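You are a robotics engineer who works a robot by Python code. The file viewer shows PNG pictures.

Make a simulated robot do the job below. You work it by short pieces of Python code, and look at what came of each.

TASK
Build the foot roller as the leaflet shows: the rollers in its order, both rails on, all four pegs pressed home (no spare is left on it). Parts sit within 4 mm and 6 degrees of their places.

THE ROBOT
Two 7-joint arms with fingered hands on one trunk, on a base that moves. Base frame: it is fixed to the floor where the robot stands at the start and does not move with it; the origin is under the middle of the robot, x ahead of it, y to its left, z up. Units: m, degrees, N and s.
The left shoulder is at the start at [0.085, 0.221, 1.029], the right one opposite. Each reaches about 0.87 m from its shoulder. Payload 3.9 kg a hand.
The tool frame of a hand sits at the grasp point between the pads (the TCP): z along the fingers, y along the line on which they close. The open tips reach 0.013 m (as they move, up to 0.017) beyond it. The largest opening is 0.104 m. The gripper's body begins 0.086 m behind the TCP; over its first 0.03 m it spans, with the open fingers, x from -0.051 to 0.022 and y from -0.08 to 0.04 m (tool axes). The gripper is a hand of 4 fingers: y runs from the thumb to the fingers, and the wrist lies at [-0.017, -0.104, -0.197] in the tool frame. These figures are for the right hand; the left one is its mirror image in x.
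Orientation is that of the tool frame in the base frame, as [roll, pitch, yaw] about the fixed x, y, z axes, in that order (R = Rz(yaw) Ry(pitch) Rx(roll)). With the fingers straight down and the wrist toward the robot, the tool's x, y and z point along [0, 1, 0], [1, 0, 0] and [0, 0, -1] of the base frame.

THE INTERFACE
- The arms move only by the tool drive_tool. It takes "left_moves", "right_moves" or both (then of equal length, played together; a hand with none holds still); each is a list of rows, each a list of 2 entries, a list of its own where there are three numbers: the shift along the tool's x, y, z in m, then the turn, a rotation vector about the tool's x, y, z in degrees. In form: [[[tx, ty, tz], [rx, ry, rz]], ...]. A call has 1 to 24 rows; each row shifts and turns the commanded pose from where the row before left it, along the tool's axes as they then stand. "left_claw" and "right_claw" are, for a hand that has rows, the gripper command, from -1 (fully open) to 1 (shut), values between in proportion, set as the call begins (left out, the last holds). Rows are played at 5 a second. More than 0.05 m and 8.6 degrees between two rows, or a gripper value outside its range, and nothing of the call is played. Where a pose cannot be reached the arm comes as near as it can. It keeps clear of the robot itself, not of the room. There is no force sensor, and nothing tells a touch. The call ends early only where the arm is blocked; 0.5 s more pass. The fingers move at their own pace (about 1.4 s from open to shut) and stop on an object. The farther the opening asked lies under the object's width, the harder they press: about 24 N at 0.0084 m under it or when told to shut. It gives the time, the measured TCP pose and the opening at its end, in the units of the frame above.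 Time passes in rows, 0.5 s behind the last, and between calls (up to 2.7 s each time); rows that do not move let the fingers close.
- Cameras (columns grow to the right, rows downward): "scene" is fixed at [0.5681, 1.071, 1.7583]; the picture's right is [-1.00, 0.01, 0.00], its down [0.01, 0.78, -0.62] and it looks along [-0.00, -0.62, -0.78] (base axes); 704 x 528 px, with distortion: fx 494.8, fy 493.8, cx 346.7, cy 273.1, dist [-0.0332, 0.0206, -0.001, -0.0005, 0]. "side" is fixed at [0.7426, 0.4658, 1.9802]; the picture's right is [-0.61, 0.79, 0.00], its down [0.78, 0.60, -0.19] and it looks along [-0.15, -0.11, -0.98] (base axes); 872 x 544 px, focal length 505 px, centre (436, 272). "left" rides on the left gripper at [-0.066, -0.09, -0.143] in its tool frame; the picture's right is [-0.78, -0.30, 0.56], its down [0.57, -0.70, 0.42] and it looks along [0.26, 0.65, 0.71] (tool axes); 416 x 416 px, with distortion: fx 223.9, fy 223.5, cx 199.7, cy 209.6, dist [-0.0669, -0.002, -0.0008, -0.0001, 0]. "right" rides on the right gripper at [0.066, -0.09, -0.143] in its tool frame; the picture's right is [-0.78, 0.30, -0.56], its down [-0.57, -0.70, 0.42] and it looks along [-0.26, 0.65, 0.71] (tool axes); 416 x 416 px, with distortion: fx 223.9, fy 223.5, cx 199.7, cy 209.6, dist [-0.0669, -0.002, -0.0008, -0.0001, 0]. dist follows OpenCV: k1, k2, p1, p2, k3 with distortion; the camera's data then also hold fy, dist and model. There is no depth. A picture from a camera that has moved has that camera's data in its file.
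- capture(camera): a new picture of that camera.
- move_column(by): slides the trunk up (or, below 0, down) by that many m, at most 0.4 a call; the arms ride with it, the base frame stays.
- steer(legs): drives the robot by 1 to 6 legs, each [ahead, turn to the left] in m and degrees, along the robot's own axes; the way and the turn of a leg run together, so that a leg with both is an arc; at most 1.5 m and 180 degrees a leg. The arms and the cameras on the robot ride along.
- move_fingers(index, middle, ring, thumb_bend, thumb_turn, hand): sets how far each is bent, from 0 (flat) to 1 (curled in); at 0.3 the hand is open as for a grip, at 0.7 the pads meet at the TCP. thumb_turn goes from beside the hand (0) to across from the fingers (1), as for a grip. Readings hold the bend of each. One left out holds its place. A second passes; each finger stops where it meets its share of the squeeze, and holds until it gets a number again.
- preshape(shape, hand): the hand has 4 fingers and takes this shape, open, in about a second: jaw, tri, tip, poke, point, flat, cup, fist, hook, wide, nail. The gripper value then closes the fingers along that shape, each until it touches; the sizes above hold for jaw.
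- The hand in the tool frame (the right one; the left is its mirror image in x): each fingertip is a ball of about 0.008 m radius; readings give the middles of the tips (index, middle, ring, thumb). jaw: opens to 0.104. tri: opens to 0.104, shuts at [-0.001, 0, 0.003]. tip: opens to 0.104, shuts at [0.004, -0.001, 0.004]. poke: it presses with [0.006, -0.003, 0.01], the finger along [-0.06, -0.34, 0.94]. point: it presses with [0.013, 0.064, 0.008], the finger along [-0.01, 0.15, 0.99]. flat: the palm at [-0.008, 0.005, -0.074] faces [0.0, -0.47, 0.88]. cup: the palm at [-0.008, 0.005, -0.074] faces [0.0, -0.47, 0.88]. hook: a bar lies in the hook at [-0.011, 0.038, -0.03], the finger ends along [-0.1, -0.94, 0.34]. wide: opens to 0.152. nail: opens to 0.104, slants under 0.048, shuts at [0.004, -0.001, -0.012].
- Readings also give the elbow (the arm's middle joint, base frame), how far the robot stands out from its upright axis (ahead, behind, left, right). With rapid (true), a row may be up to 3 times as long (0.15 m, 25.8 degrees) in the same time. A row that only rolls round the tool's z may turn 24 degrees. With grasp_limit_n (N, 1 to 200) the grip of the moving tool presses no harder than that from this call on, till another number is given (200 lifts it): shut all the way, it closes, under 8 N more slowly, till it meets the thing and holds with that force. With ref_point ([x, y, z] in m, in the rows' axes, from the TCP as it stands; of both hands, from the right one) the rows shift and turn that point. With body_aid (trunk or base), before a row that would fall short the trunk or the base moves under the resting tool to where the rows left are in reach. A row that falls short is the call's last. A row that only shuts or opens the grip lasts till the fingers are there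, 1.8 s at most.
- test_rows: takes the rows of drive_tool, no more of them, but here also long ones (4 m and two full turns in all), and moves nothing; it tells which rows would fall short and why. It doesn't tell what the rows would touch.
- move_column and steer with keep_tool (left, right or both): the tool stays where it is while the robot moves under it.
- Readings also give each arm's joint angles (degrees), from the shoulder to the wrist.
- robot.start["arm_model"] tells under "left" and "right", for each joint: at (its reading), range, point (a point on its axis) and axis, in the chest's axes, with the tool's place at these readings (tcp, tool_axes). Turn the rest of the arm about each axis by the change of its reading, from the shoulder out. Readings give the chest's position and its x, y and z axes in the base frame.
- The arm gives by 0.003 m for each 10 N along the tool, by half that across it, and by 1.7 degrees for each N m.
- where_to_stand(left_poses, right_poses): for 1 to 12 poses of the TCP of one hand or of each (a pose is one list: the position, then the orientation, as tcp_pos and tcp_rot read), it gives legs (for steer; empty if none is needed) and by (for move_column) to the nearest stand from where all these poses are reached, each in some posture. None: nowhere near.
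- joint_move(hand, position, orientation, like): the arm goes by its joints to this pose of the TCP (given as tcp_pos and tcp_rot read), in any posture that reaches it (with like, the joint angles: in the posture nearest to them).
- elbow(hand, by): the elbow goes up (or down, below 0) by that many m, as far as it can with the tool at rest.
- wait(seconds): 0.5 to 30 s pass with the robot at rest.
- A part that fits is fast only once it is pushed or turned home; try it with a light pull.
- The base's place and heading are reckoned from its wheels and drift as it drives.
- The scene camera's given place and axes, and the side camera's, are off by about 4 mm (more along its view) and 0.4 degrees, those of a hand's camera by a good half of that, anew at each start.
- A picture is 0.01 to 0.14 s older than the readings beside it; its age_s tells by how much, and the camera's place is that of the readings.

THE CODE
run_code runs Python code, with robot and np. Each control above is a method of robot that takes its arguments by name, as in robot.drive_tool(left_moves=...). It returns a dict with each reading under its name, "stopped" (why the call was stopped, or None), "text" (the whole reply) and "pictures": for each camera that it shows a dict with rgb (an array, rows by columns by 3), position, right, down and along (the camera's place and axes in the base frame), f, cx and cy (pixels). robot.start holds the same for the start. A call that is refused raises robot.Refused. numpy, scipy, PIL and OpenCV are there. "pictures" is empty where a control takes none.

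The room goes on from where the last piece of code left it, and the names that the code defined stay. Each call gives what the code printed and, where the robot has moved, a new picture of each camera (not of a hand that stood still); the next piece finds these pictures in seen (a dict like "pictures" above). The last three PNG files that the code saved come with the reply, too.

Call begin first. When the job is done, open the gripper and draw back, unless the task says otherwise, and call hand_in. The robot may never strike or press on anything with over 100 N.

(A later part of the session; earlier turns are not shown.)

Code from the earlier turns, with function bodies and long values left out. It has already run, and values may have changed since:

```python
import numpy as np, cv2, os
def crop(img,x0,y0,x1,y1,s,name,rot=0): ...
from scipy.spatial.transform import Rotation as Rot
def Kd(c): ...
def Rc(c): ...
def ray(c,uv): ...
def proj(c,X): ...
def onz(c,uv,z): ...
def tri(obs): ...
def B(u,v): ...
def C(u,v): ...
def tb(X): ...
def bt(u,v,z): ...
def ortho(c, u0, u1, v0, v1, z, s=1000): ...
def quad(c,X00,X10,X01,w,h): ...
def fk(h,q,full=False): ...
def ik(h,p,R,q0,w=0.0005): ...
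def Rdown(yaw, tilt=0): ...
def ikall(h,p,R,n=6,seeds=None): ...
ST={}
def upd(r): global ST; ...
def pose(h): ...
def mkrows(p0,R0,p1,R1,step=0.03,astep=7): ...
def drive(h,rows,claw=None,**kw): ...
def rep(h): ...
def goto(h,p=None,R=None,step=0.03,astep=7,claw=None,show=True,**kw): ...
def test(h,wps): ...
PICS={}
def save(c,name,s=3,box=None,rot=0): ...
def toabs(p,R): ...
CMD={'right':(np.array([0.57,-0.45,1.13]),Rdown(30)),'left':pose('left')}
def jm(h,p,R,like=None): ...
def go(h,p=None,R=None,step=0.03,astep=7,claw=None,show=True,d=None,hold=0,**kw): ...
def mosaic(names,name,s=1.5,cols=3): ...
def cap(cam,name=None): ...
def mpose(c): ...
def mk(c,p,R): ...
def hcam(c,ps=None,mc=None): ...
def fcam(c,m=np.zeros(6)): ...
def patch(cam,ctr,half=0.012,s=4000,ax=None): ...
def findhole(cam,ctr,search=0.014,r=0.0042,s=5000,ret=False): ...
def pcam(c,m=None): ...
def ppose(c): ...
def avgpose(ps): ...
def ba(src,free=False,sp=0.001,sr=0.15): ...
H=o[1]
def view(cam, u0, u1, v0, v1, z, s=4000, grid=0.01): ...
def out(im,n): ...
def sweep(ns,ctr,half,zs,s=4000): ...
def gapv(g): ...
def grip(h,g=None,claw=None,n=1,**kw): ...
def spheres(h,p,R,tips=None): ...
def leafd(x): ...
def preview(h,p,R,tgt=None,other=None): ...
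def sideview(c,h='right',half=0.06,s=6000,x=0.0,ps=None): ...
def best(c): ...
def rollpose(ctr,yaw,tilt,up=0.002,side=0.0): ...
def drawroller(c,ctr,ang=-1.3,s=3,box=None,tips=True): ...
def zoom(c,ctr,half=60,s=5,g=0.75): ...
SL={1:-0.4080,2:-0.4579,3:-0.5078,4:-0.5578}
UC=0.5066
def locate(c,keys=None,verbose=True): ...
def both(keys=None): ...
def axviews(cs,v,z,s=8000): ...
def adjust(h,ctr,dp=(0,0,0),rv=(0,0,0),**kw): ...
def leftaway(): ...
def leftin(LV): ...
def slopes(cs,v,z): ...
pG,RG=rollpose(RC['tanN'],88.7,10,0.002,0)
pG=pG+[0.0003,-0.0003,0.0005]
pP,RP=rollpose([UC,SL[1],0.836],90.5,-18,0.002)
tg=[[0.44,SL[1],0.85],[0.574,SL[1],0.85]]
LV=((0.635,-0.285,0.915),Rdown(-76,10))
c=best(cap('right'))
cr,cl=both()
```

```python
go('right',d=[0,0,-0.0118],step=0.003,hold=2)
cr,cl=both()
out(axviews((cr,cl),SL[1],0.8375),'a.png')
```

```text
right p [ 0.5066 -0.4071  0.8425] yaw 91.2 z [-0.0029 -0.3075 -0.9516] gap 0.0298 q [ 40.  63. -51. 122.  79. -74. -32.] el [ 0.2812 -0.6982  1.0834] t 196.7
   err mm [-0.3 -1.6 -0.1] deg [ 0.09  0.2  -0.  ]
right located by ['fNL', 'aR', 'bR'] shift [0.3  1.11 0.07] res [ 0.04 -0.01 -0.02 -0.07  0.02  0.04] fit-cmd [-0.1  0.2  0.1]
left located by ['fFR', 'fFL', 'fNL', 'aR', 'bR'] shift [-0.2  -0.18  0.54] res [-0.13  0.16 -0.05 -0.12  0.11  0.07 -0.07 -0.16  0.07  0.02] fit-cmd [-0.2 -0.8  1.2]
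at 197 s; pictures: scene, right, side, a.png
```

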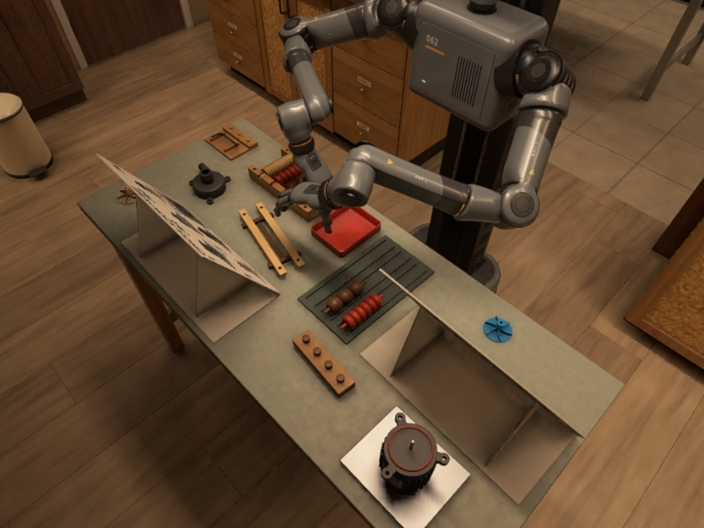

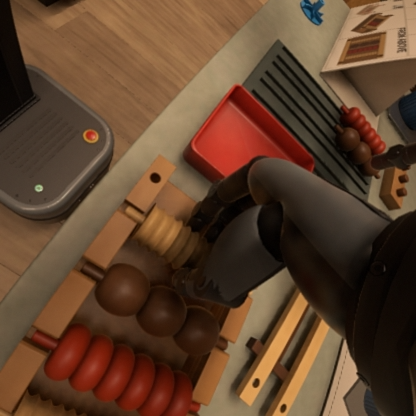

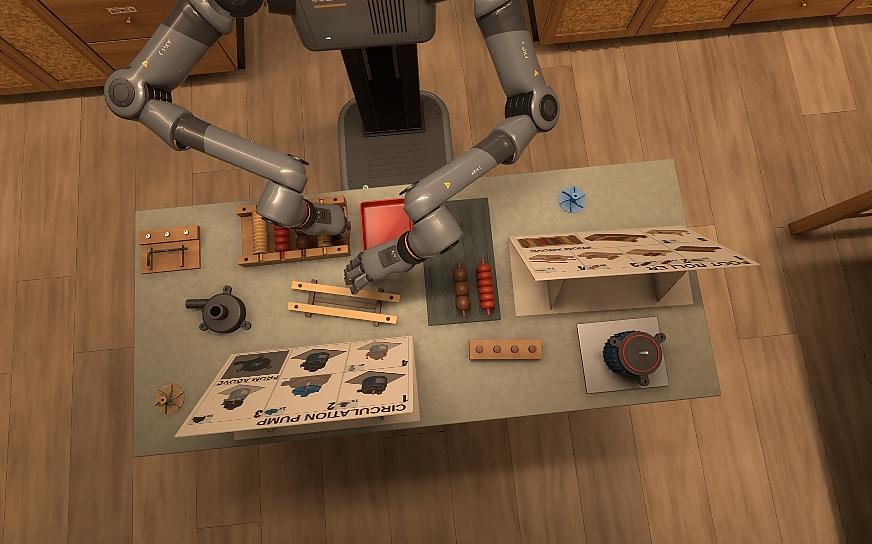

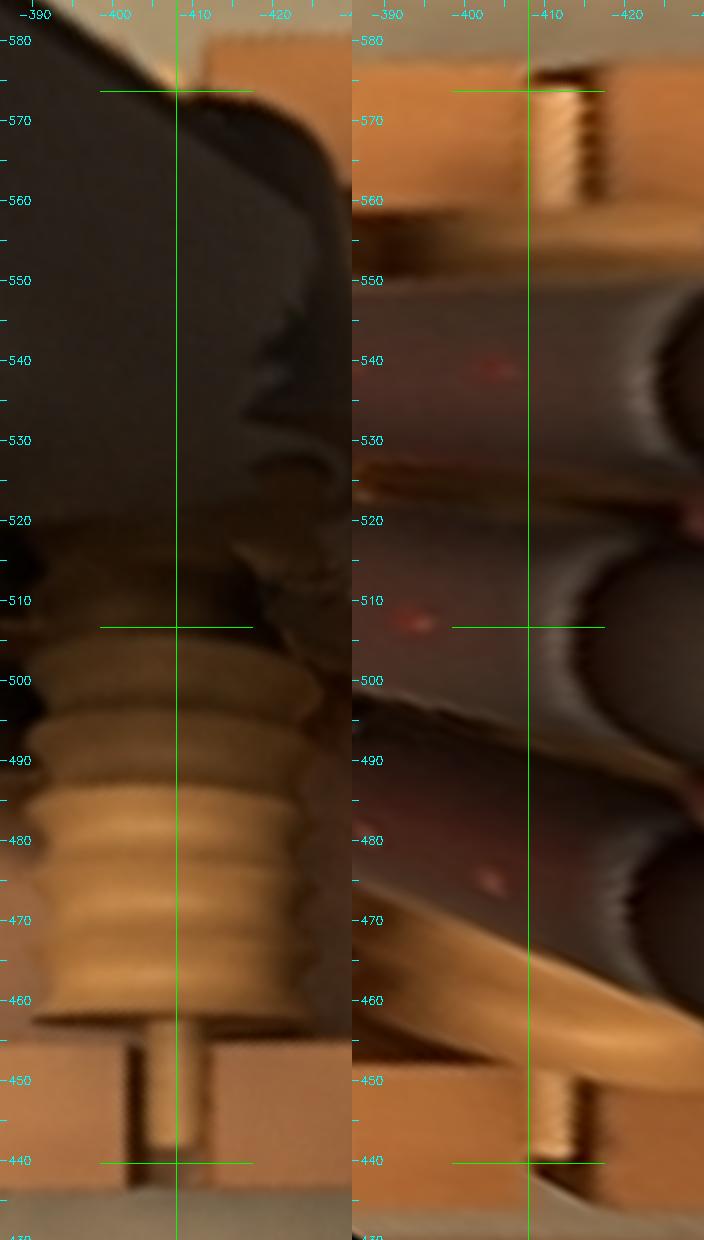

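```python
go('right',d=[-0.0008,0,-0.0005],show=False)
grip('right',0.040)
go('right',d=[0,0.002,0.009],step=0.004,show=False)
go('right',d=[0,0.0,0.025],step=0.008,show=False)
go('right',d=[0,-0.03,0.05],step=0.02,hold=1,show=False)
go('right',(0.56,-0.56,0.96),Rdown(50),hold=1)
cr,cl=both()
out(np.vstack([view(hcam(c),0.42,0.59,-0.62,-0.34,0.8425) for c in(cr,cl)]),'a.png')
out(np.vstack([view(hcam(c),0.61,0.77,-0.52,-0.24,0.8192) for c in(PICS['r4'],cl)]),'b.png')
```

```text
gap 0.0392 tips [[8.2, 28.5, 4.0], [-11.2, 27.5, 4.1], [-31.9, 27.2, 0.3], [1.3, -27.9, 3.0]] bend [0.55, 0.54, 0.55, 0.55, 1.0]
right p [ 0.5608 -0.5612  0.9609] yaw 50.3 z [-0.0036 -0.0016 -1.    ] gap 0.0402 q [ 20.  94. -22. 119. 107. -50. -24.] el [ 0.1749 -0.7565  1.1998] t 204.7
   err mm [ 0.8 -1.2  0.9] deg [-0.09  0.2   0.3 ]
right located by ['fNR', 'fFR', 'fFL', 'fNL', 'aR', 'aL', 'bL'] shift [ 0.35 -0.25  1.15] res [ 0.03  0.01  0.15 -0.02 -0.05  0.05 -0.16 -0.05 -0.03 -0.1   0.06 -0.04  0.09  0.16] fit-cmd [ 0.8 -0.9  1.6]
left located by ['fNR', 'fFR', 'fFL', 'fNL', 'aR', 'bR'] shift [-0.24 -0.1   0.54] res [ 0.05 -0.03 -0.26  0.27 -0.03 -0.15  0.12  0.1  -0.04 -0.19  0.08 -0.02] fit-cmd [-0.2 -0.8  1.1]
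at 205 s; pictures: scene, right, side, a.png, b.png
```

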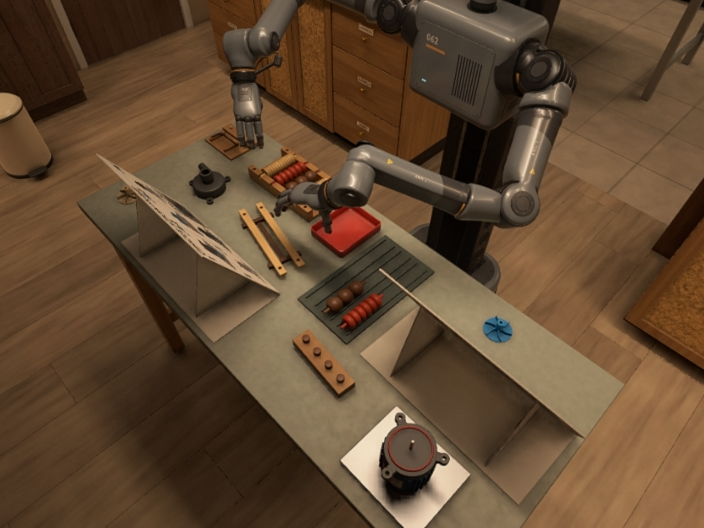

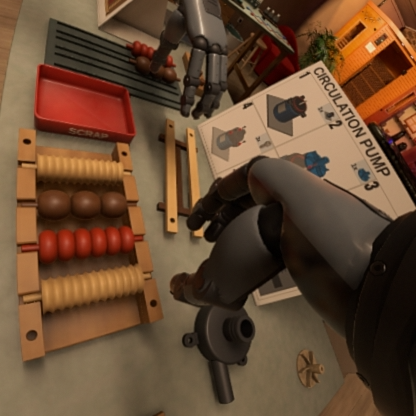

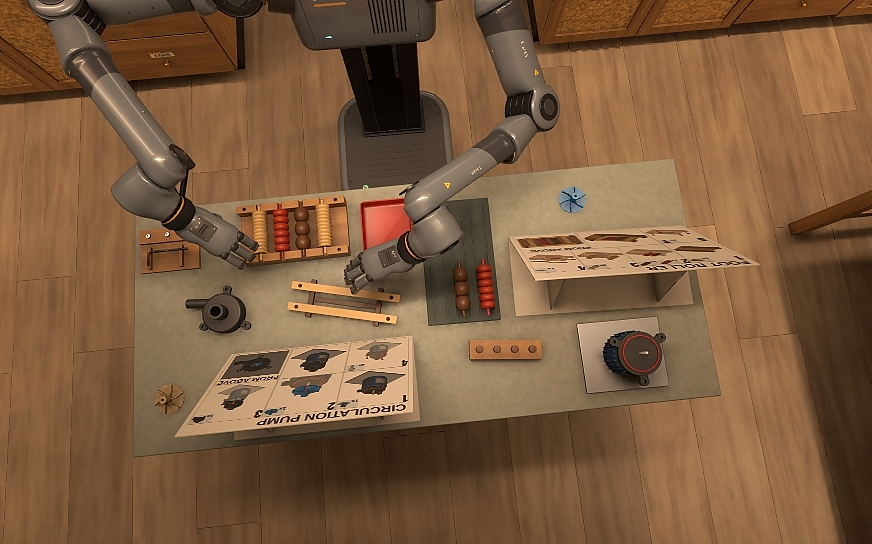

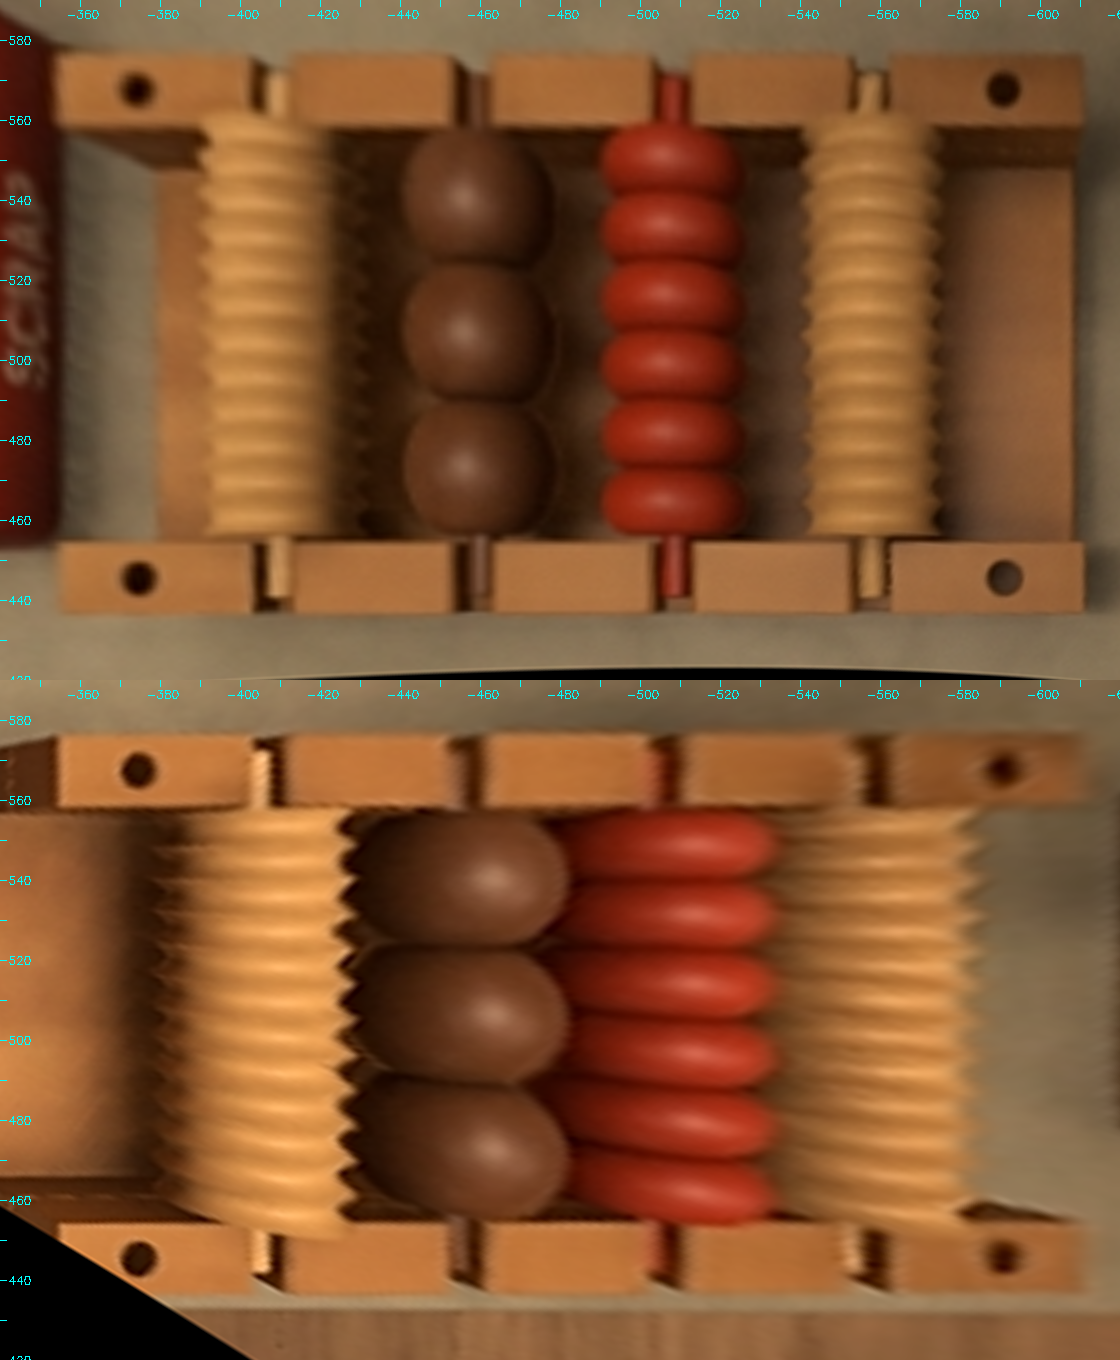

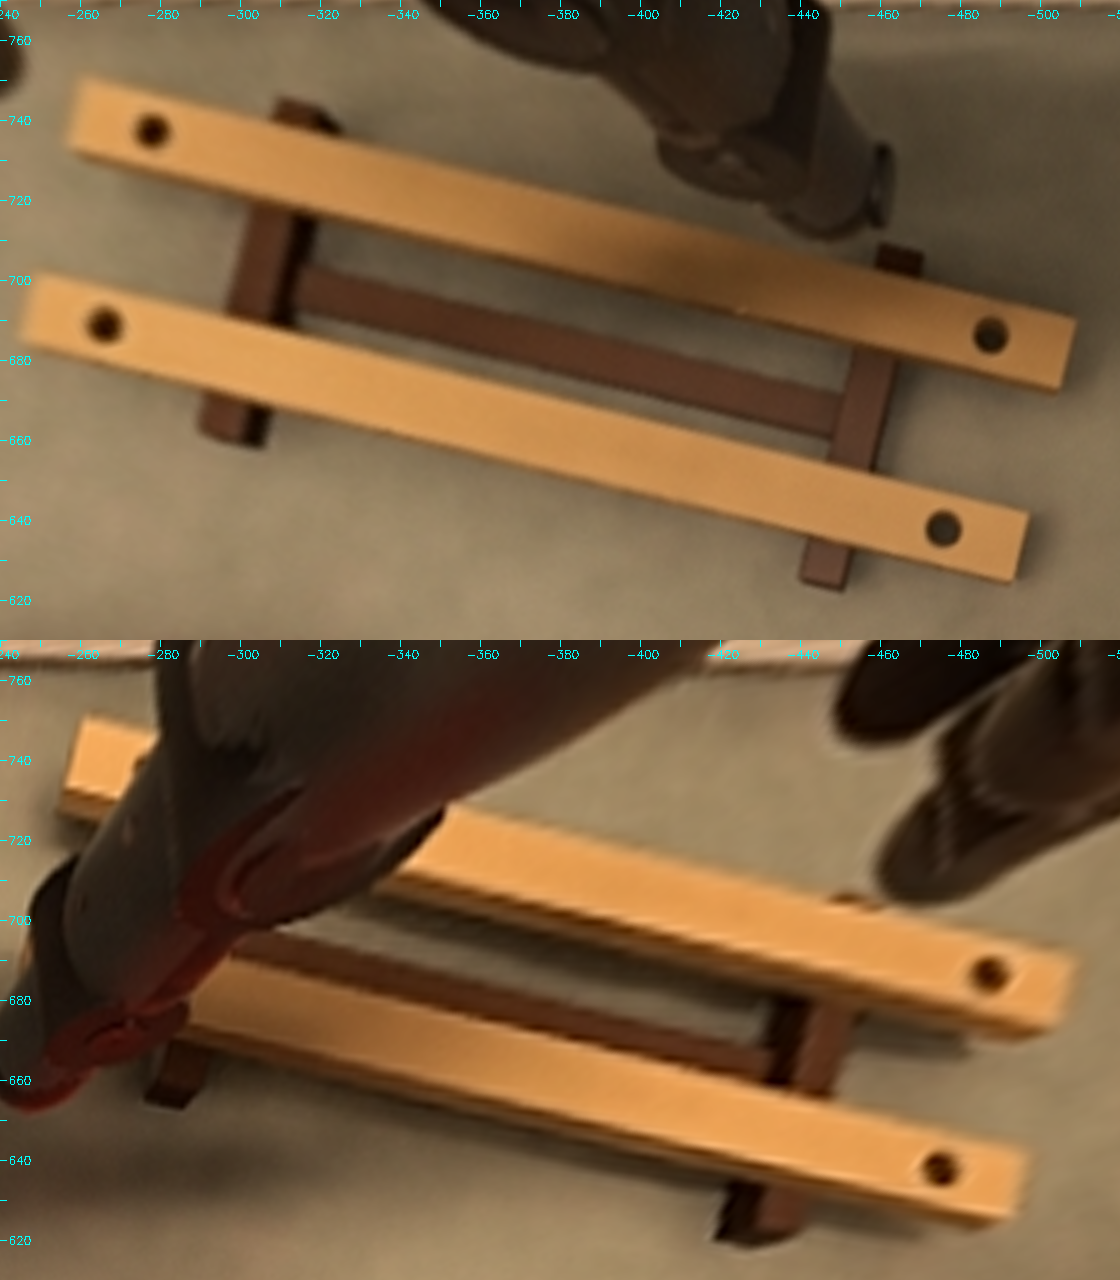

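```python
go('left',(0.60,-0.30,0.96),Rdown(-65,20),show=False)
go('right',(0.54,-0.49,0.96),Rdown(10),hold=1)
LS=((0.65,-0.425,0.945),Rdown(-62,32));preview('left',*LS,[[0.54,-0.49,0.96]])
go('left',*LS,hold=1)
ims=[]
for sh in('tip','tri'):
    r=upd(robot.preshape(shape=sh,hand='right'));print(sh,ST['right_fingertips'],ST['right_bend'])
    grip('right',0.018)
    c=best(cap('left'));ims.append(sideview(c,half=0.075,s=5000))
out(np.hstack(ims),'a.png')
```

```text
right p [ 0.54   -0.492   0.9607] yaw 10.1 z [-0.0044  0.0045 -1.    ] gap 0.0402 q [ 20.  93. -30. 141.  54. -56.  56.] el [ 0.1759 -0.7553  1.1863] t 207.6
   err mm [ 0.  -2.   0.7] deg [0.26 0.25 0.1 ]
cam [ 0.522 -0.324  1.017] lowest 0.903 leaf 0.135 otherhand 0.058 px [[336.0, 134.0]] dist 0.176
left p [ 0.6513 -0.4271  0.946 ] yaw -61.9 z [ 0.2544 -0.4682 -0.8462] gap 0.104 q [ 39.  14. -43.  95.  42. -41.  -3.] el [ 0.3418 -0.0027  0.9642] t 209.2
   err mm [ 1.3 -2.1  1. ] deg [-0.08 -0.27  0.2 ]
tip [[0.0119, 0.0585, 0.0027], [-0.0113, -0.0031, -0.0418], [-0.0296, -0.0072, -0.0506], [-0.0002, -0.0599, 0.0006]] [0.31, 0.91, 0.93, 0.35, 0.97]
gap 0.0174 tips [[7.9, 11.8, 2.9], [-10.9, -3.4, -46.7], [-29.0, -6.8, -55.7], [0.7, -14.4, 2.6]] bend [0.68, 0.94, 0.96, 0.63, 1.0]
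tri [[0.0122, 0.0538, 0.0051], [-0.0101, 0.0516, 0.0048], [-0.0298, -0.008, -0.0535], [-0.0003, -0.058, 0.0014]] [0.33, 0.36, 0.95, 0.36, 0.98]
gap 0.0187 tips [[8.1, 13.7, 1.8], [-11.5, 13.2, 2.0], [-29.7, -7.7, -55.4], [-0.7, -12.0, 1.2]] bend [0.67, 0.67, 0.96, 0.63, 1.0]
at 217 s; pictures: scene, right, left, side, a.png
```

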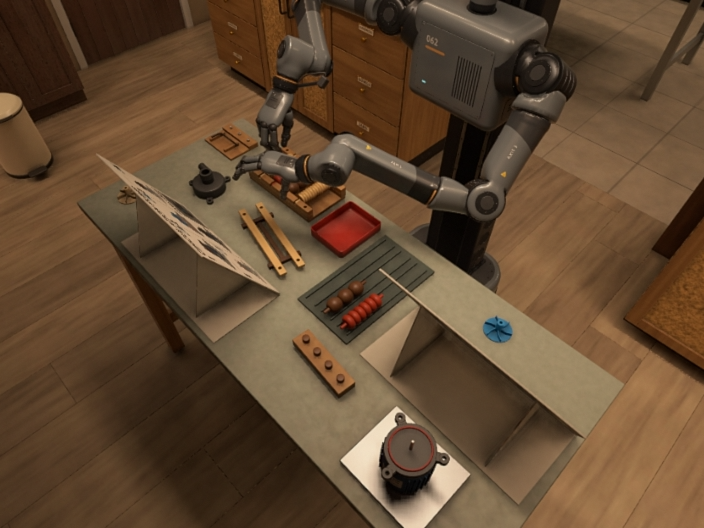

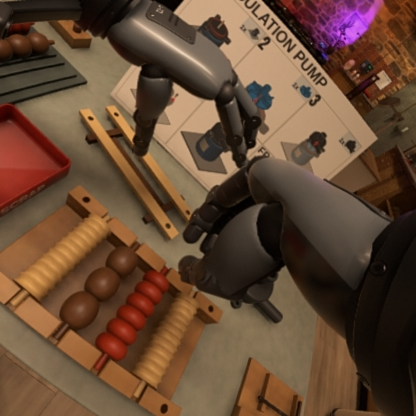

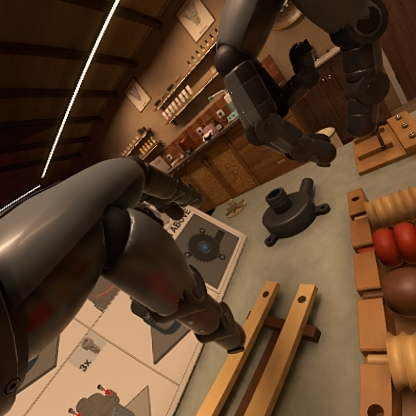

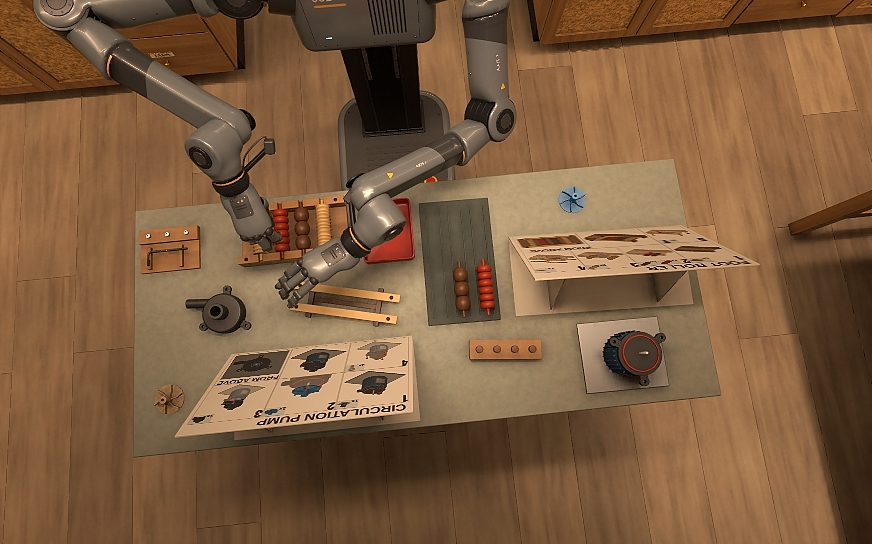

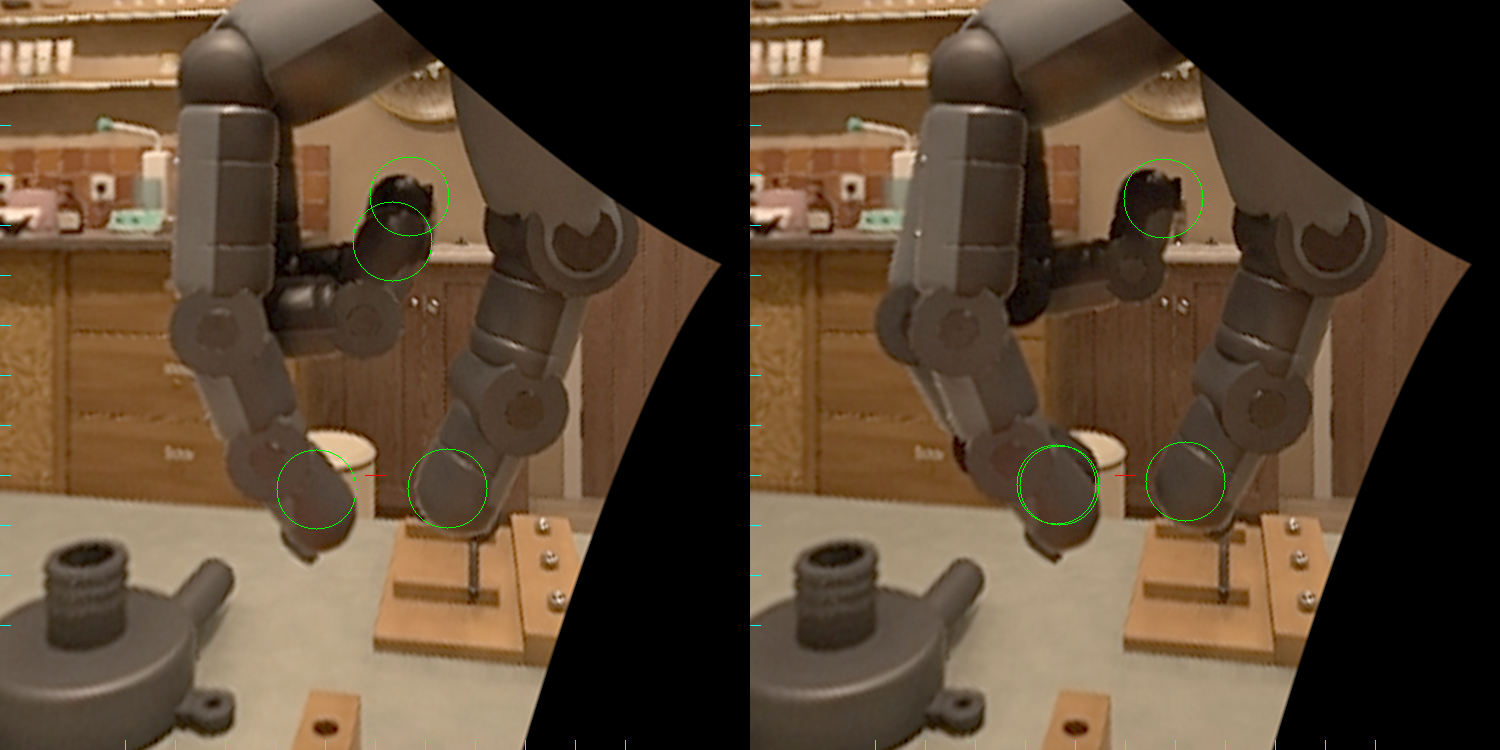

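```python
RA=(H['aL']+H['aR'])/2;RB=(H['bL']+H['bR'])/2
dA=H['aL']-H['aR'];dA[2]=0;dA/=np.linalg.norm(dA);nA=np.array([dA[1],-dA[0],0])
print(RA,RB,nA,np.degrees(np.arctan2(nA[1],nA[0])),np.linalg.norm(H['aL']-H['aR']),np.linalg.norm(H['bL']-H['bR']))
def face(c,ctr,e1,half=0.03,s=10000):
    im=patch(hcam(c),ctr,half,s,ax=(np.array(e1,float),np.array([0,0,-1.])))[0];n=im.shape[0]
    for k in range(-int(half/0.002),int(half/0.002)+1):
        y=int(round((n-1)/2-k*0.002*s));cv2.line(im,(0,y),(12 if k%5==0 else 6,y),(0,255,255),1)
        if k%5==0: cv2.putText(im,'%.1f'%((ctr[2]+k*0.002)*1000),(14,y+4),0,0.4,(0,255,255),1)
    return im
ctr=H['aL']-nA*0.009;ctr[2]=0.81
ctr2=H['aR']-dA*0.02;ctr2[2]=0.81
ims=[face(PICS[n],ctr,-dA,0.025) for n in('l1','l2','r1')]
ims2=[face(PICS['r10'],ctr2,nA,0.025),face(PICS['l4'],np.array([0.5676,-0.3545,0.82]),[1,0,0],0.025),face(PICS['r10'],np.array([0.5676,-0.611,0.82]),[1,0,0],0.025)]
out(np.vstack([np.hstack(ims),np.hstack(ims2)]),'a.png')
```

```text
[ 0.6633 -0.3711  0.8192] [ 0.7117 -0.383   0.8192] [ 0.9716 -0.2365  0.    ] -13.678474333895476 0.21553737531865078 0.21538106303902876
at 217 s; pictures: a.png
```

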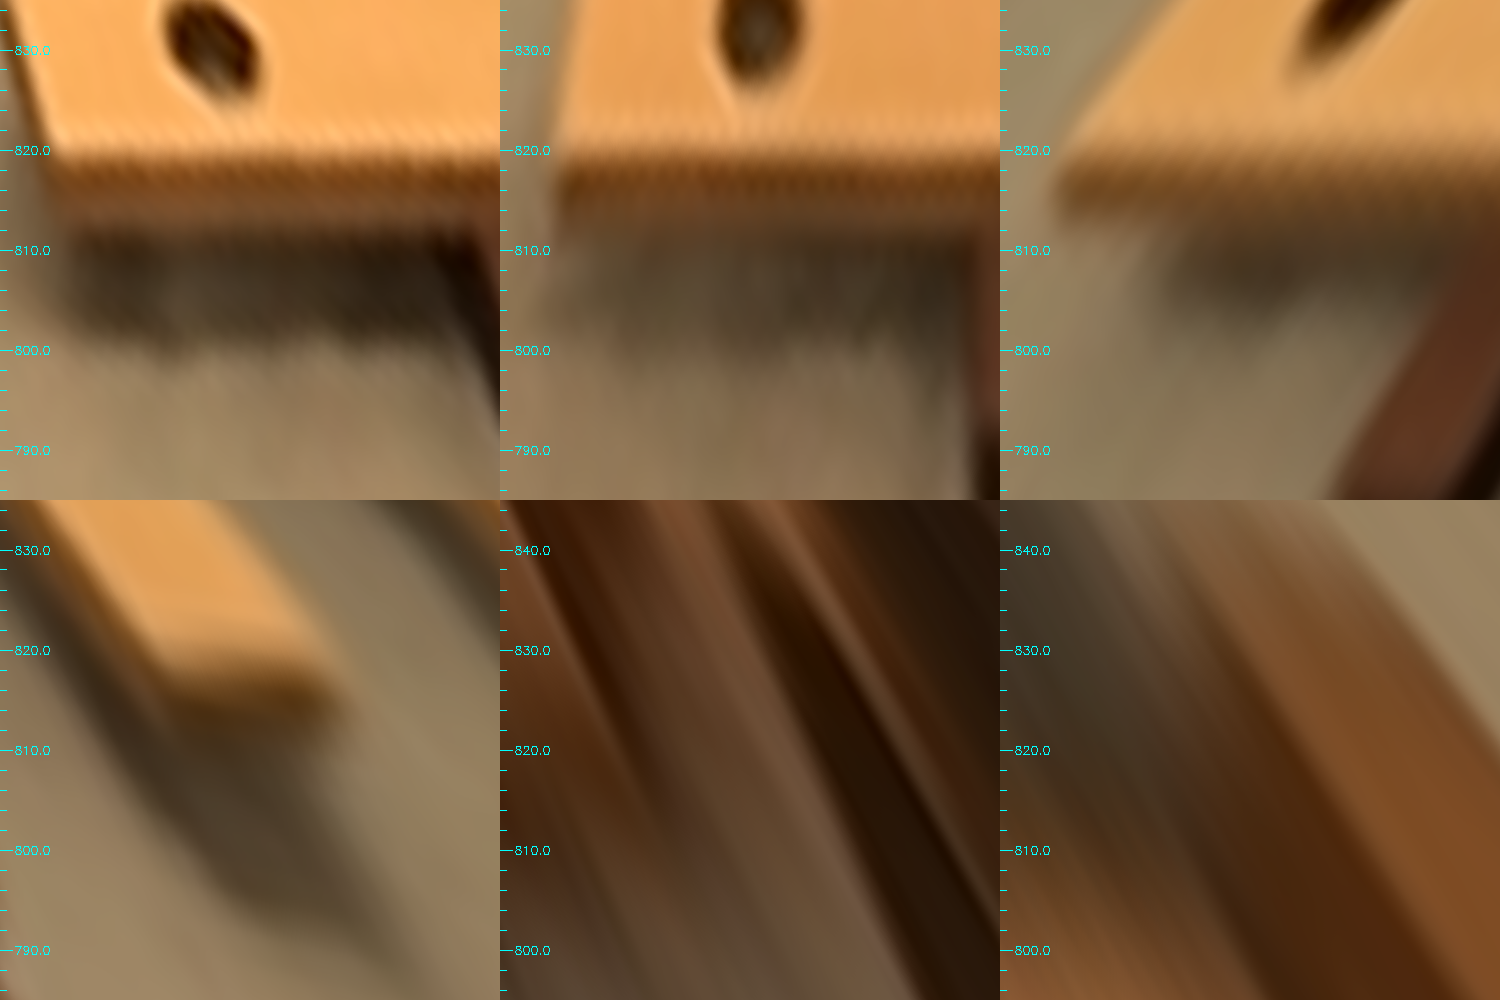

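```python
grip('right',0.036)
go('left',(0.60,-0.28,0.97),Rdown(-60,15),show=False)
LV=((0.62,-0.17,0.93),Rdown(-60,10))
RG=Rdown(-13.68);pG=np.array([RB[0],RB[1],0.819])+RG[:,0]*0.001
preview('left',*LV,[RB],other=(pG+[0,0,0.03],RG));preview('right',pG,RG,other=LV)
go('left',*LV,hold=1)
test('right',[(pG+[-0.02,0,0.08],RG),(pG,RG)])
go('right',pG+[-0.02,0,0.08],RG,show=False)
go('right',pG+[0,0,0.025],RG,step=0.015,hold=2)
cr,cl=both()
print(ST['right_fingertips'])
```

```text
gap 0.0354 tips [[9.0, 26.5, 4.2], [-10.9, 25.8, 3.9], [-30.0, -7.2, -54.1], [0.1, -26.2, 2.9]] bend [0.56, 0.56, 0.95, 0.57, 1.0]
cam [ 0.507 -0.106  1.053] lowest 0.909 leaf 0.103 otherhand 0.021 px [[223.0, 176.0]] dist 0.416
cam [ 0.637 -0.296  0.966] lowest 0.805 leaf 0.020 otherhand 0.012
left p [ 0.6216 -0.1712  0.931 ] yaw -60.0 z [ 0.0924 -0.1491 -0.9845] gap 0.104 q [ 28.  43. -26. 116.  64. -67. -11.] el [0.2912 0.1456 0.9961] t 220.6
   err mm [ 1.6 -1.2  1. ] deg [ 0.06 -0.31  0.1 ]
every row is in reach
right fingertips at the last pose, as now bent (base frame): [[0.798, 0.234, 0.813], [0.808, 0.217, 0.814], [0.789, 0.184, 0.872], [0.757, 0.2, 0.814]]
right p [ 0.7106 -0.3818  0.8453] yaw -13.5 z [-0.0034  0.0008 -1.    ] gap 0.0356 q [ 48.  41. -60.  93.  27. -74.  75.] el [ 0.3466 -0.6119  1.043 ] t 224.4
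   err mm [-1.3  0.2  1.3] deg [0.05 0.19 0.18]
right located by ['aR', 'aL', 'bR', 'bL'] shift [-0.63  0.44 -0.26] res [ 0.03 -0.05 -0.17 -0.08 -0.01 -0.    0.14  0.16] fit-cmd [-1.2  0.8  0.1]
left located by ['fNR', 'fFR', 'fFL', 'fNL', 'aR', 'aL', 'bR', 'bL'] shift [-0.22 -0.63  0.33] res [ 0.11 -0.13 -0.08  0.18  0.02 -0.05  0.09  0.08 -0.26  0.14  0.15 -0.14 -0.01  0.01 -0.08 -0.15] fit-cmd [-0.1 -1.   0.9]
[[0.009, 0.0265, 0.0042], [-0.0109, 0.0258, 0.0039], [-0.03, -0.0072, -0.0541], [-0.0005, -0.0272, 0.0031]]
at 224 s; pictures: scene, right, left, side
```

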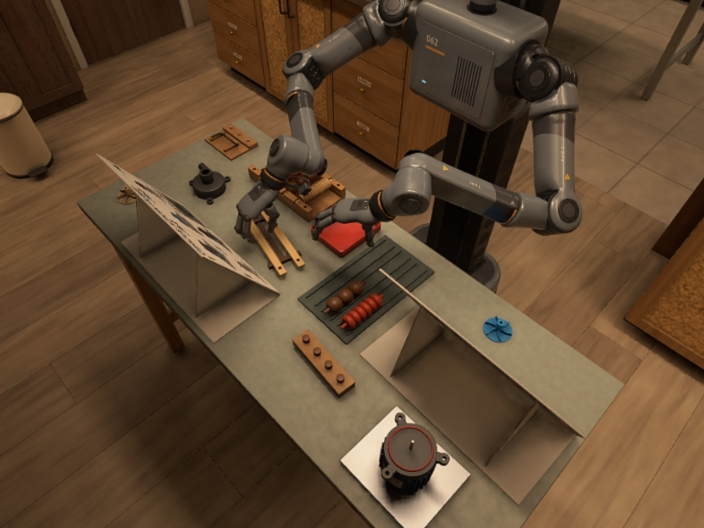

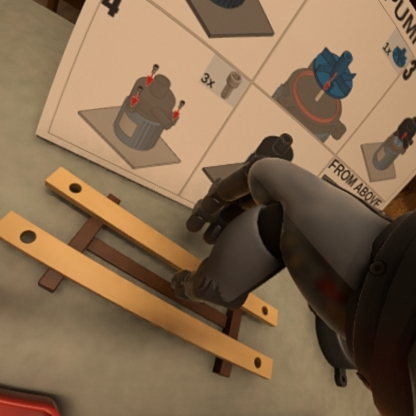

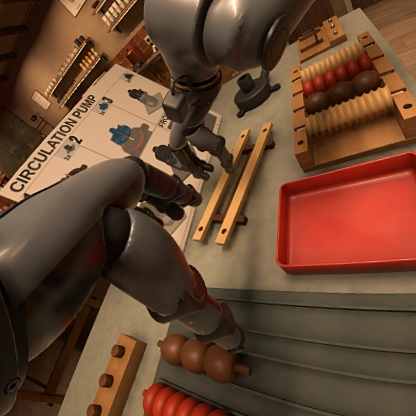

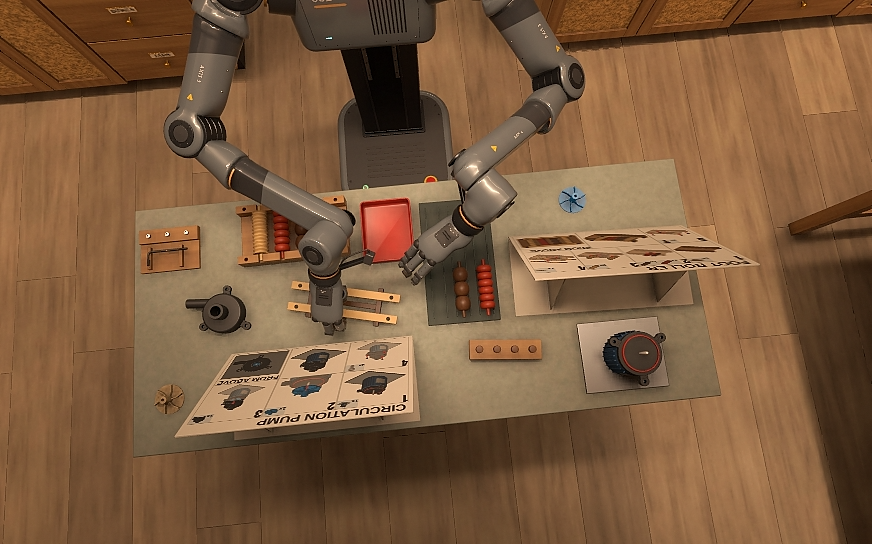

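```python
LV=((0.60,-0.11,0.95),Rdown(-58,10));go('left',*LV,hold=1)
grip('right',0.029)
pG=pG+[0.0008,-0.0005,0.0008]
go('right',pG,RG,step=0.005,hold=1)
c1=locate(cap('right'))
grip('right',claw=1,grasp_limit_n=8)
c2=locate(cap('right'),['aR','aL'])
def railholes(c,guess):
    o=[]
    for g in guess:
        f=findhole(hcam(c),g,search=0.008);o.append(None if f is None else f['X'])
    return o
print(railholes(c2,[H['bL'],H['bR']]),H['bL'],H['bR'])
out(np.hstack([zoom(c,[200,250],90,4) for c in(c1,c2)]),'a.png')
```

```text
left p [ 0.6024 -0.1101  0.9502] yaw -58.3 z [ 0.1004 -0.1522 -0.9832] gap 0.104 q [ 21.  50. -16. 122.  71. -68. -13.] el [0.258  0.1834 1.0047] t 225.4
   err mm [ 2.4 -0.1  0.2] deg [-0.27 -0.52 -0.2 ]
gap 0.0266 tips [[8.8, 21.5, 3.8], [-11.0, 21.9, 4.5], [-30.0, -7.2, -54.1], [0.2, -22.7, 3.1]] bend [0.58, 0.59, 0.95, 0.59, 1.0]
right p [ 0.7132 -0.3833  0.8203] yaw -13.5 z [-0.0034  0.0008 -1.    ] gap 0.0266 q [ 47.  39. -61.  90.  25. -72.  75.] el [ 0.3432 -0.605   1.0366] t 228.2
   err mm [ 0.5 -0.8  0.5] deg [0.05 0.19 0.18]
right located by ['aR', 'aL', 'bR', 'bL'] shift [-0.15 -0.27 -0.43] res [-0.02 -0.08 -0.15 -0.09  0.04  0.03  0.16  0.17] fit-cmd [-0.  -0.6 -0.3]
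gap 0.011 tips [[8.4, 12.7, 5.5], [-11.3, 14.8, 3.4], [-30.2, -7.2, -55.1], [0.1, -16.9, 2.9]] bend [0.65, 0.65, 0.96, 0.65, 1.0]
right located by ['aR', 'aL'] shift [-0.14 -0.23 -0.26] res [-0.01 -0.    0.01  0.01] fit-cmd [-0.1 -0.7 -0. ]
[array([ 0.7329, -0.2774,  0.8194]), array([ 0.6877, -0.4882,  0.819 ])] [ 0.7371 -0.2783  0.8194] [ 0.6863 -0.4876  0.819 ]
at 229 s; pictures: scene, right, left, side, a.png
```

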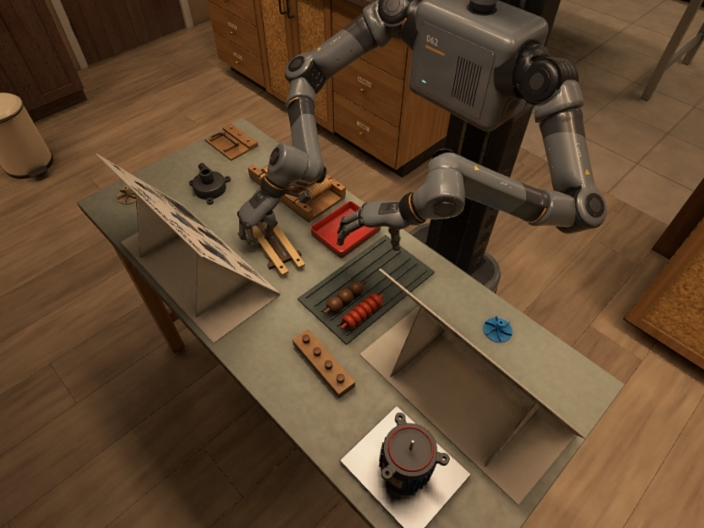

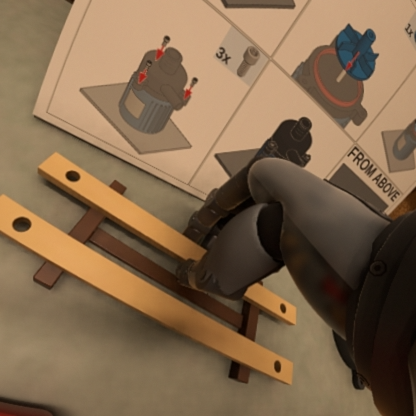

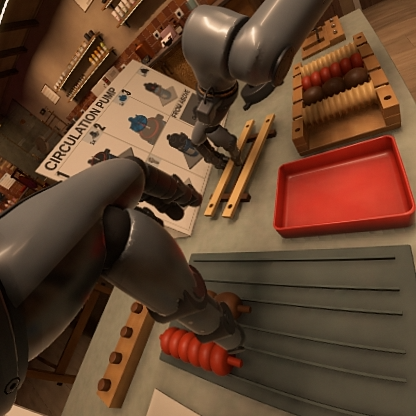

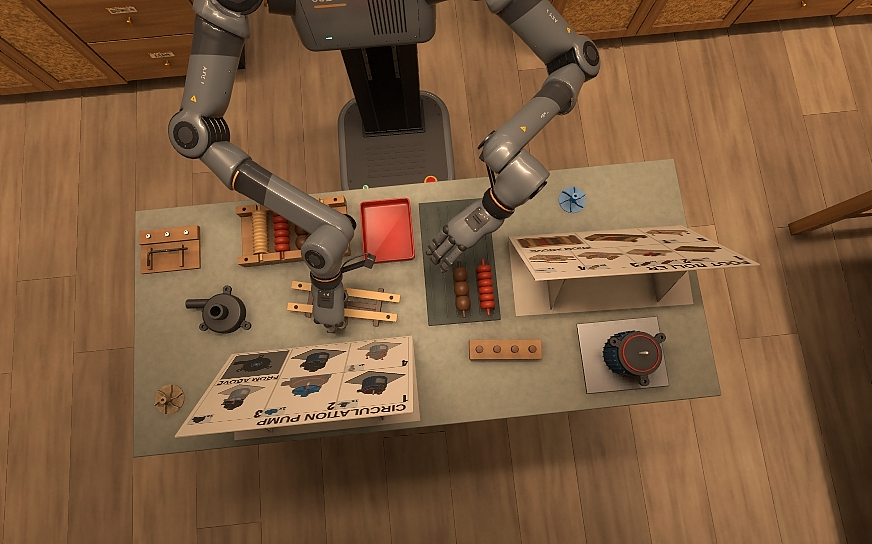

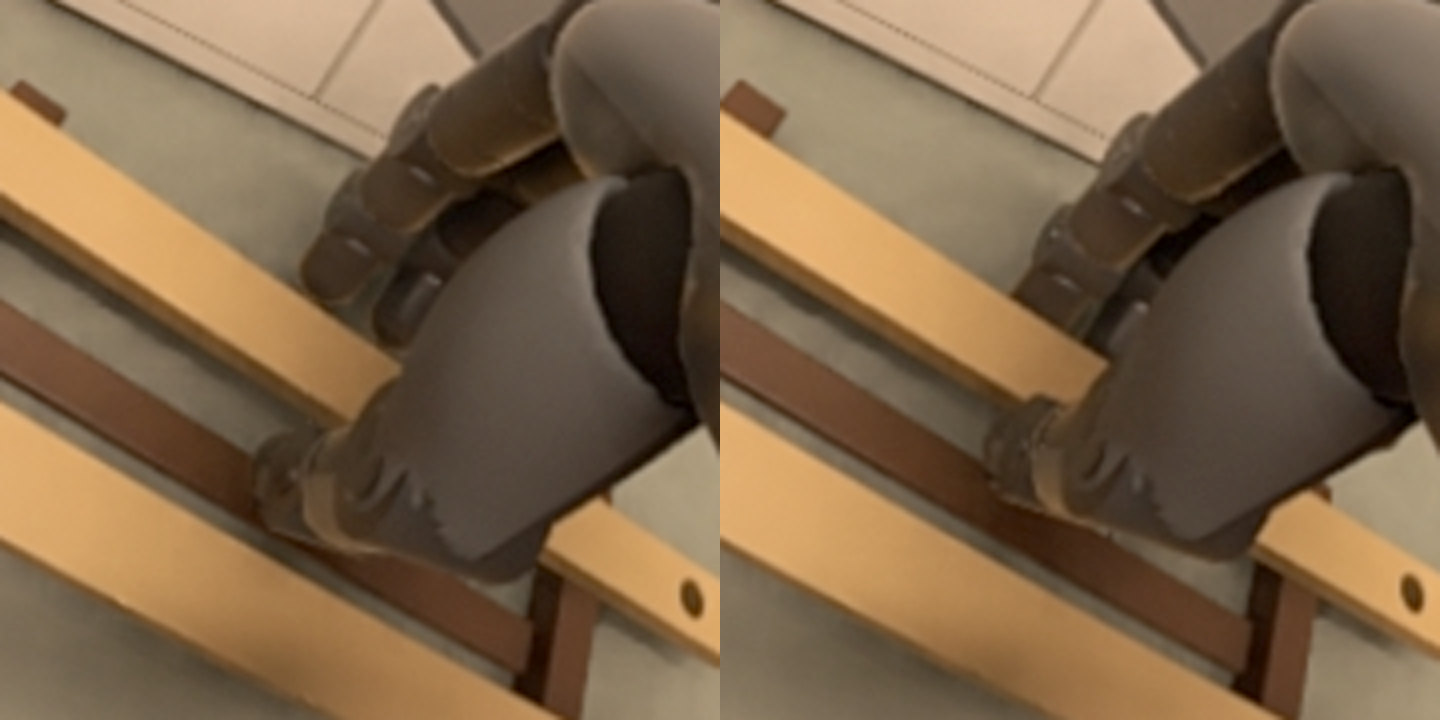

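```python
def totool(c,X): p,R=c['fit'];return (np.array(X)-p)@R
def fromtool(ps,x): return np.array(x)@ps[1].T+ps[0]
inh=totool(c2,railholes(c2,[H['bL'],H['bR']]));print('in hand',inh)
LM=['fNR','fFR','fFL','fNL','aR','aL']
go('right',d=[0,0,0.012],step=0.003,hold=1)
go('right',d=[-0.01,0,0.045],step=0.01,hold=2)
cr,cl=both(LM)
def stereoholes(cs,guess,search=0.008):
    o=[]
    for g in guess:
        ob=[]
        for c in cs:
            f=findhole(hcam(c),g,search=search)
            if f and f['res']<0.0005: ob.append((hcam(c),f['uv'],f['X']))
        if len(ob)>=2:
            X,e=tri([(a,b) for a,b,_ in ob]);o.append(X);print('  stereo',X,np.round(np.array(e)*1000,2))
        elif ob: o.append(ob[0][2]);print('  mono',ob[0][2])
        else: o.append(None);print('  none')
    return o
X=stereoholes((cr,cl),fromtool(cr['fit'],inh));print(fromtool(cr['fit'],inh),ST['right_fingertips'])
```

```text
in hand [[ 0.1075 -0.0051  0.0003]
 [-0.108   0.0004  0.0008]]
right p [ 0.7117 -0.3826  0.8318] yaw -13.5 z [-0.003   0.0025 -1.    ] gap 0.01 q [ 48.  40. -60.  92.  26. -73.  75.] el [ 0.3475 -0.6073  1.0376] t 230.6
   err mm [-1.  -0.1  0. ] deg [0.14 0.17 0.18]
right p [ 0.7026 -0.383   0.8777] yaw -13.5 z [-0.0013  0.0021 -1.    ] gap 0.01 q [ 49.  43. -58.  98.  29. -79.  75.] el [ 0.3467 -0.6202  1.0528] t 232.1
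   err mm [-0.2 -0.5  0.9] deg [0.12 0.07 0.18]
right located by ['aR', 'aL'] shift [-0.61 -0.05 -0.06] res [ 0.    0.01 -0.01  0.02] fit-cmd [-0.8 -0.4  0.2]
left located by ['fNR', 'fFR', 'fFL', 'fNL', 'aR', 'aL'] shift [ 0.34 -0.3   0.41] res [ 0.11 -0.05 -0.16  0.12 -0.03 -0.06  0.09  0.14 -0.03 -0.01 -0.07 -0.21] fit-cmd [ 2.1 -0.8  0.2]
  mono [ 0.7223 -0.2776  0.8767]
  stereo [ 0.6767 -0.4878  0.8777] [0.18 0.18]
[[ 0.7222 -0.2772  0.8767]
 [ 0.677  -0.4879  0.8763]] [[0.0084, 0.0127, 0.0055], [-0.0113, 0.0148, 0.0034], [-0.0296, -0.0054, -0.0634], [-0.0005, -0.0158, 0.0027]]
at 232 s; pictures: scene, right, side
```

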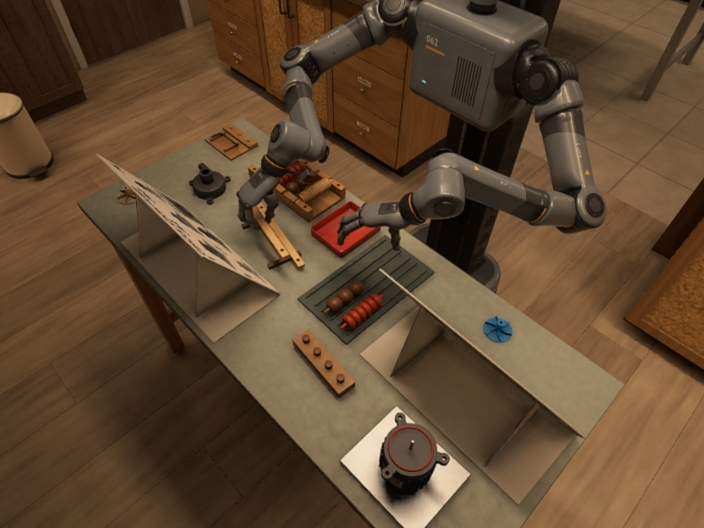

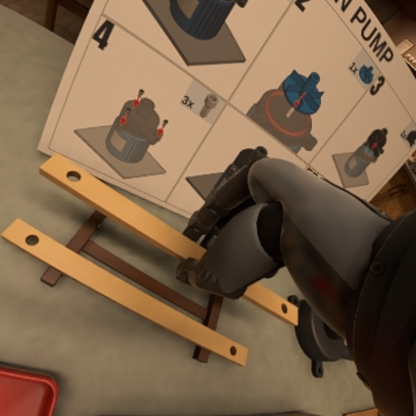

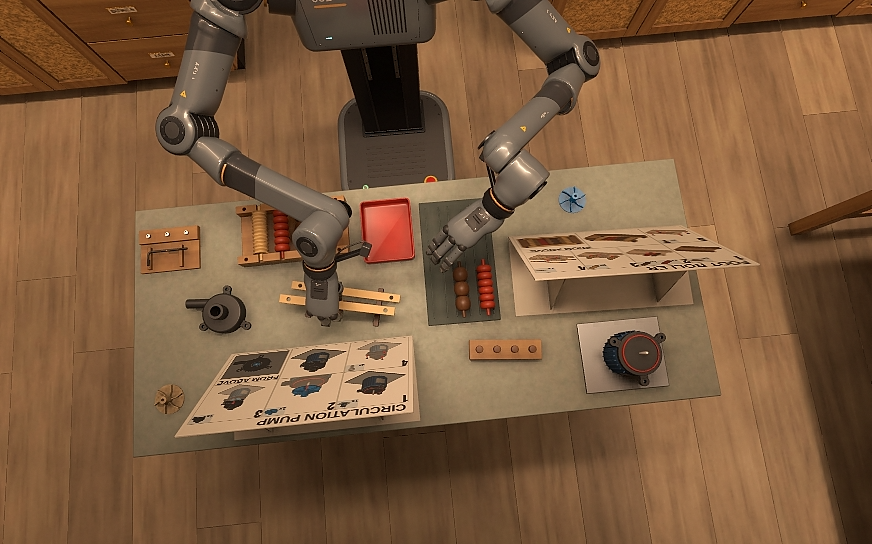

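```python
def alignpose(ps,inh,tgt):
    # rotate the tool least so that the two in-hand points go to the two targets
    p,R=ps;a=R@(inh[0]-inh[1]);b=np.array(tgt[0])-np.array(tgt[1]);a/=np.linalg.norm(a);b/=np.linalg.norm(b)
    ax=np.cross(a,b);Q=Rot.from_rotvec(ax/(np.linalg.norm(ax)+1e-12)*np.arcsin(np.linalg.norm(ax))).as_matrix()
    R2=Q@R;return np.mean(tgt,0)-R2@np.mean(inh,0),R2
TB=np.array([H['fFL'],H['fFR']])+[0,0,0.007]
pP,RP=alignpose(CMD['right'],inh,TB);print(pP,RP)
test('right',[(pP+[0,0,0.05],RP),(pP,RP)])
go('right',d=[0,0,0.02],show=False)
go('right',pP+[0,0,0.045],RP,step=0.02,hold=1)
go('right',pP+[0,0,0.022],RP,step=0.01,hold=1)
for p,R in [((0.62,-0.29,0.92),Rdown(-62,10)),((0.64,-0.31,0.92),Rdown(-62,10)),((0.66,-0.33,0.91),Rdown(-60,20))]:
    preview('left',p,R,list(TB)+[H['fNL'],H['fNR'],H['aR'],H['aL']],other=(pP+[0,0,0.02],RP))
```

```text
[ 0.57   -0.4825  0.8502] [[ 0.0235  0.9997  0.0004]
 [ 0.9997 -0.0235 -0.0006]
 [-0.0006  0.0004 -1.    ]]
every row is in reach
right fingertips at the last pose, as now bent (base frame): [[0.75, 0.057, 0.845], [0.763, 0.043, 0.846], [0.762, 0.017, 0.914], [0.734, 0.031, 0.847]]
right p [ 0.5712 -0.4839  0.8953] yaw -1.3 z [-0.0053 -0.0016 -1.    ] gap 0.01 q [ 26.  76. -44. 132.  35. -66.  67.] el [ 0.214  -0.7426  1.112 ] t 235.2
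   err mm [ 1.2 -1.4  0.1] deg [-0.06  0.33  0.04]
right p [ 0.5695 -0.4833  0.872 ] yaw -1.3 z [-0.007   0.0002 -1.    ] gap 0.0108 q [ 24.  75. -46. 130.  32. -64.  68.] el [ 0.2124 -0.7366  1.0988] t 236.1
   err mm [-0.5 -0.9 -0.2] deg [0.04 0.42 0.05]
cam [ 0.509 -0.223  1.043] lowest 0.899 leaf 0.134 otherhand 0.100 px [[295.0, 204.0], [287.0, 98.0], [442.0, 174.0], [373.0, 62.0], [253.0, 174.0], [202.0, 314.0]] dist 0.253
cam [ 0.529 -0.243  1.043] lowest 0.899 leaf 0.117 otherhand 0.091 px [[317.0, 216.0], [300.0, 98.0], [480.0, 187.0], [394.0, 61.0], [264.0, 179.0], [213.0, 334.0]] dist 0.237
cam [ 0.537 -0.249  1.012] lowest 0.879 leaf 0.100 otherhand 0.093 px [[351.0, 235.0], [332.0, 111.0], [504.0, 201.0], [437.0, 71.0], [290.0, 196.0], [218.0, 371.0]] dist 0.207
at 236 s; pictures: scene, right, side
```

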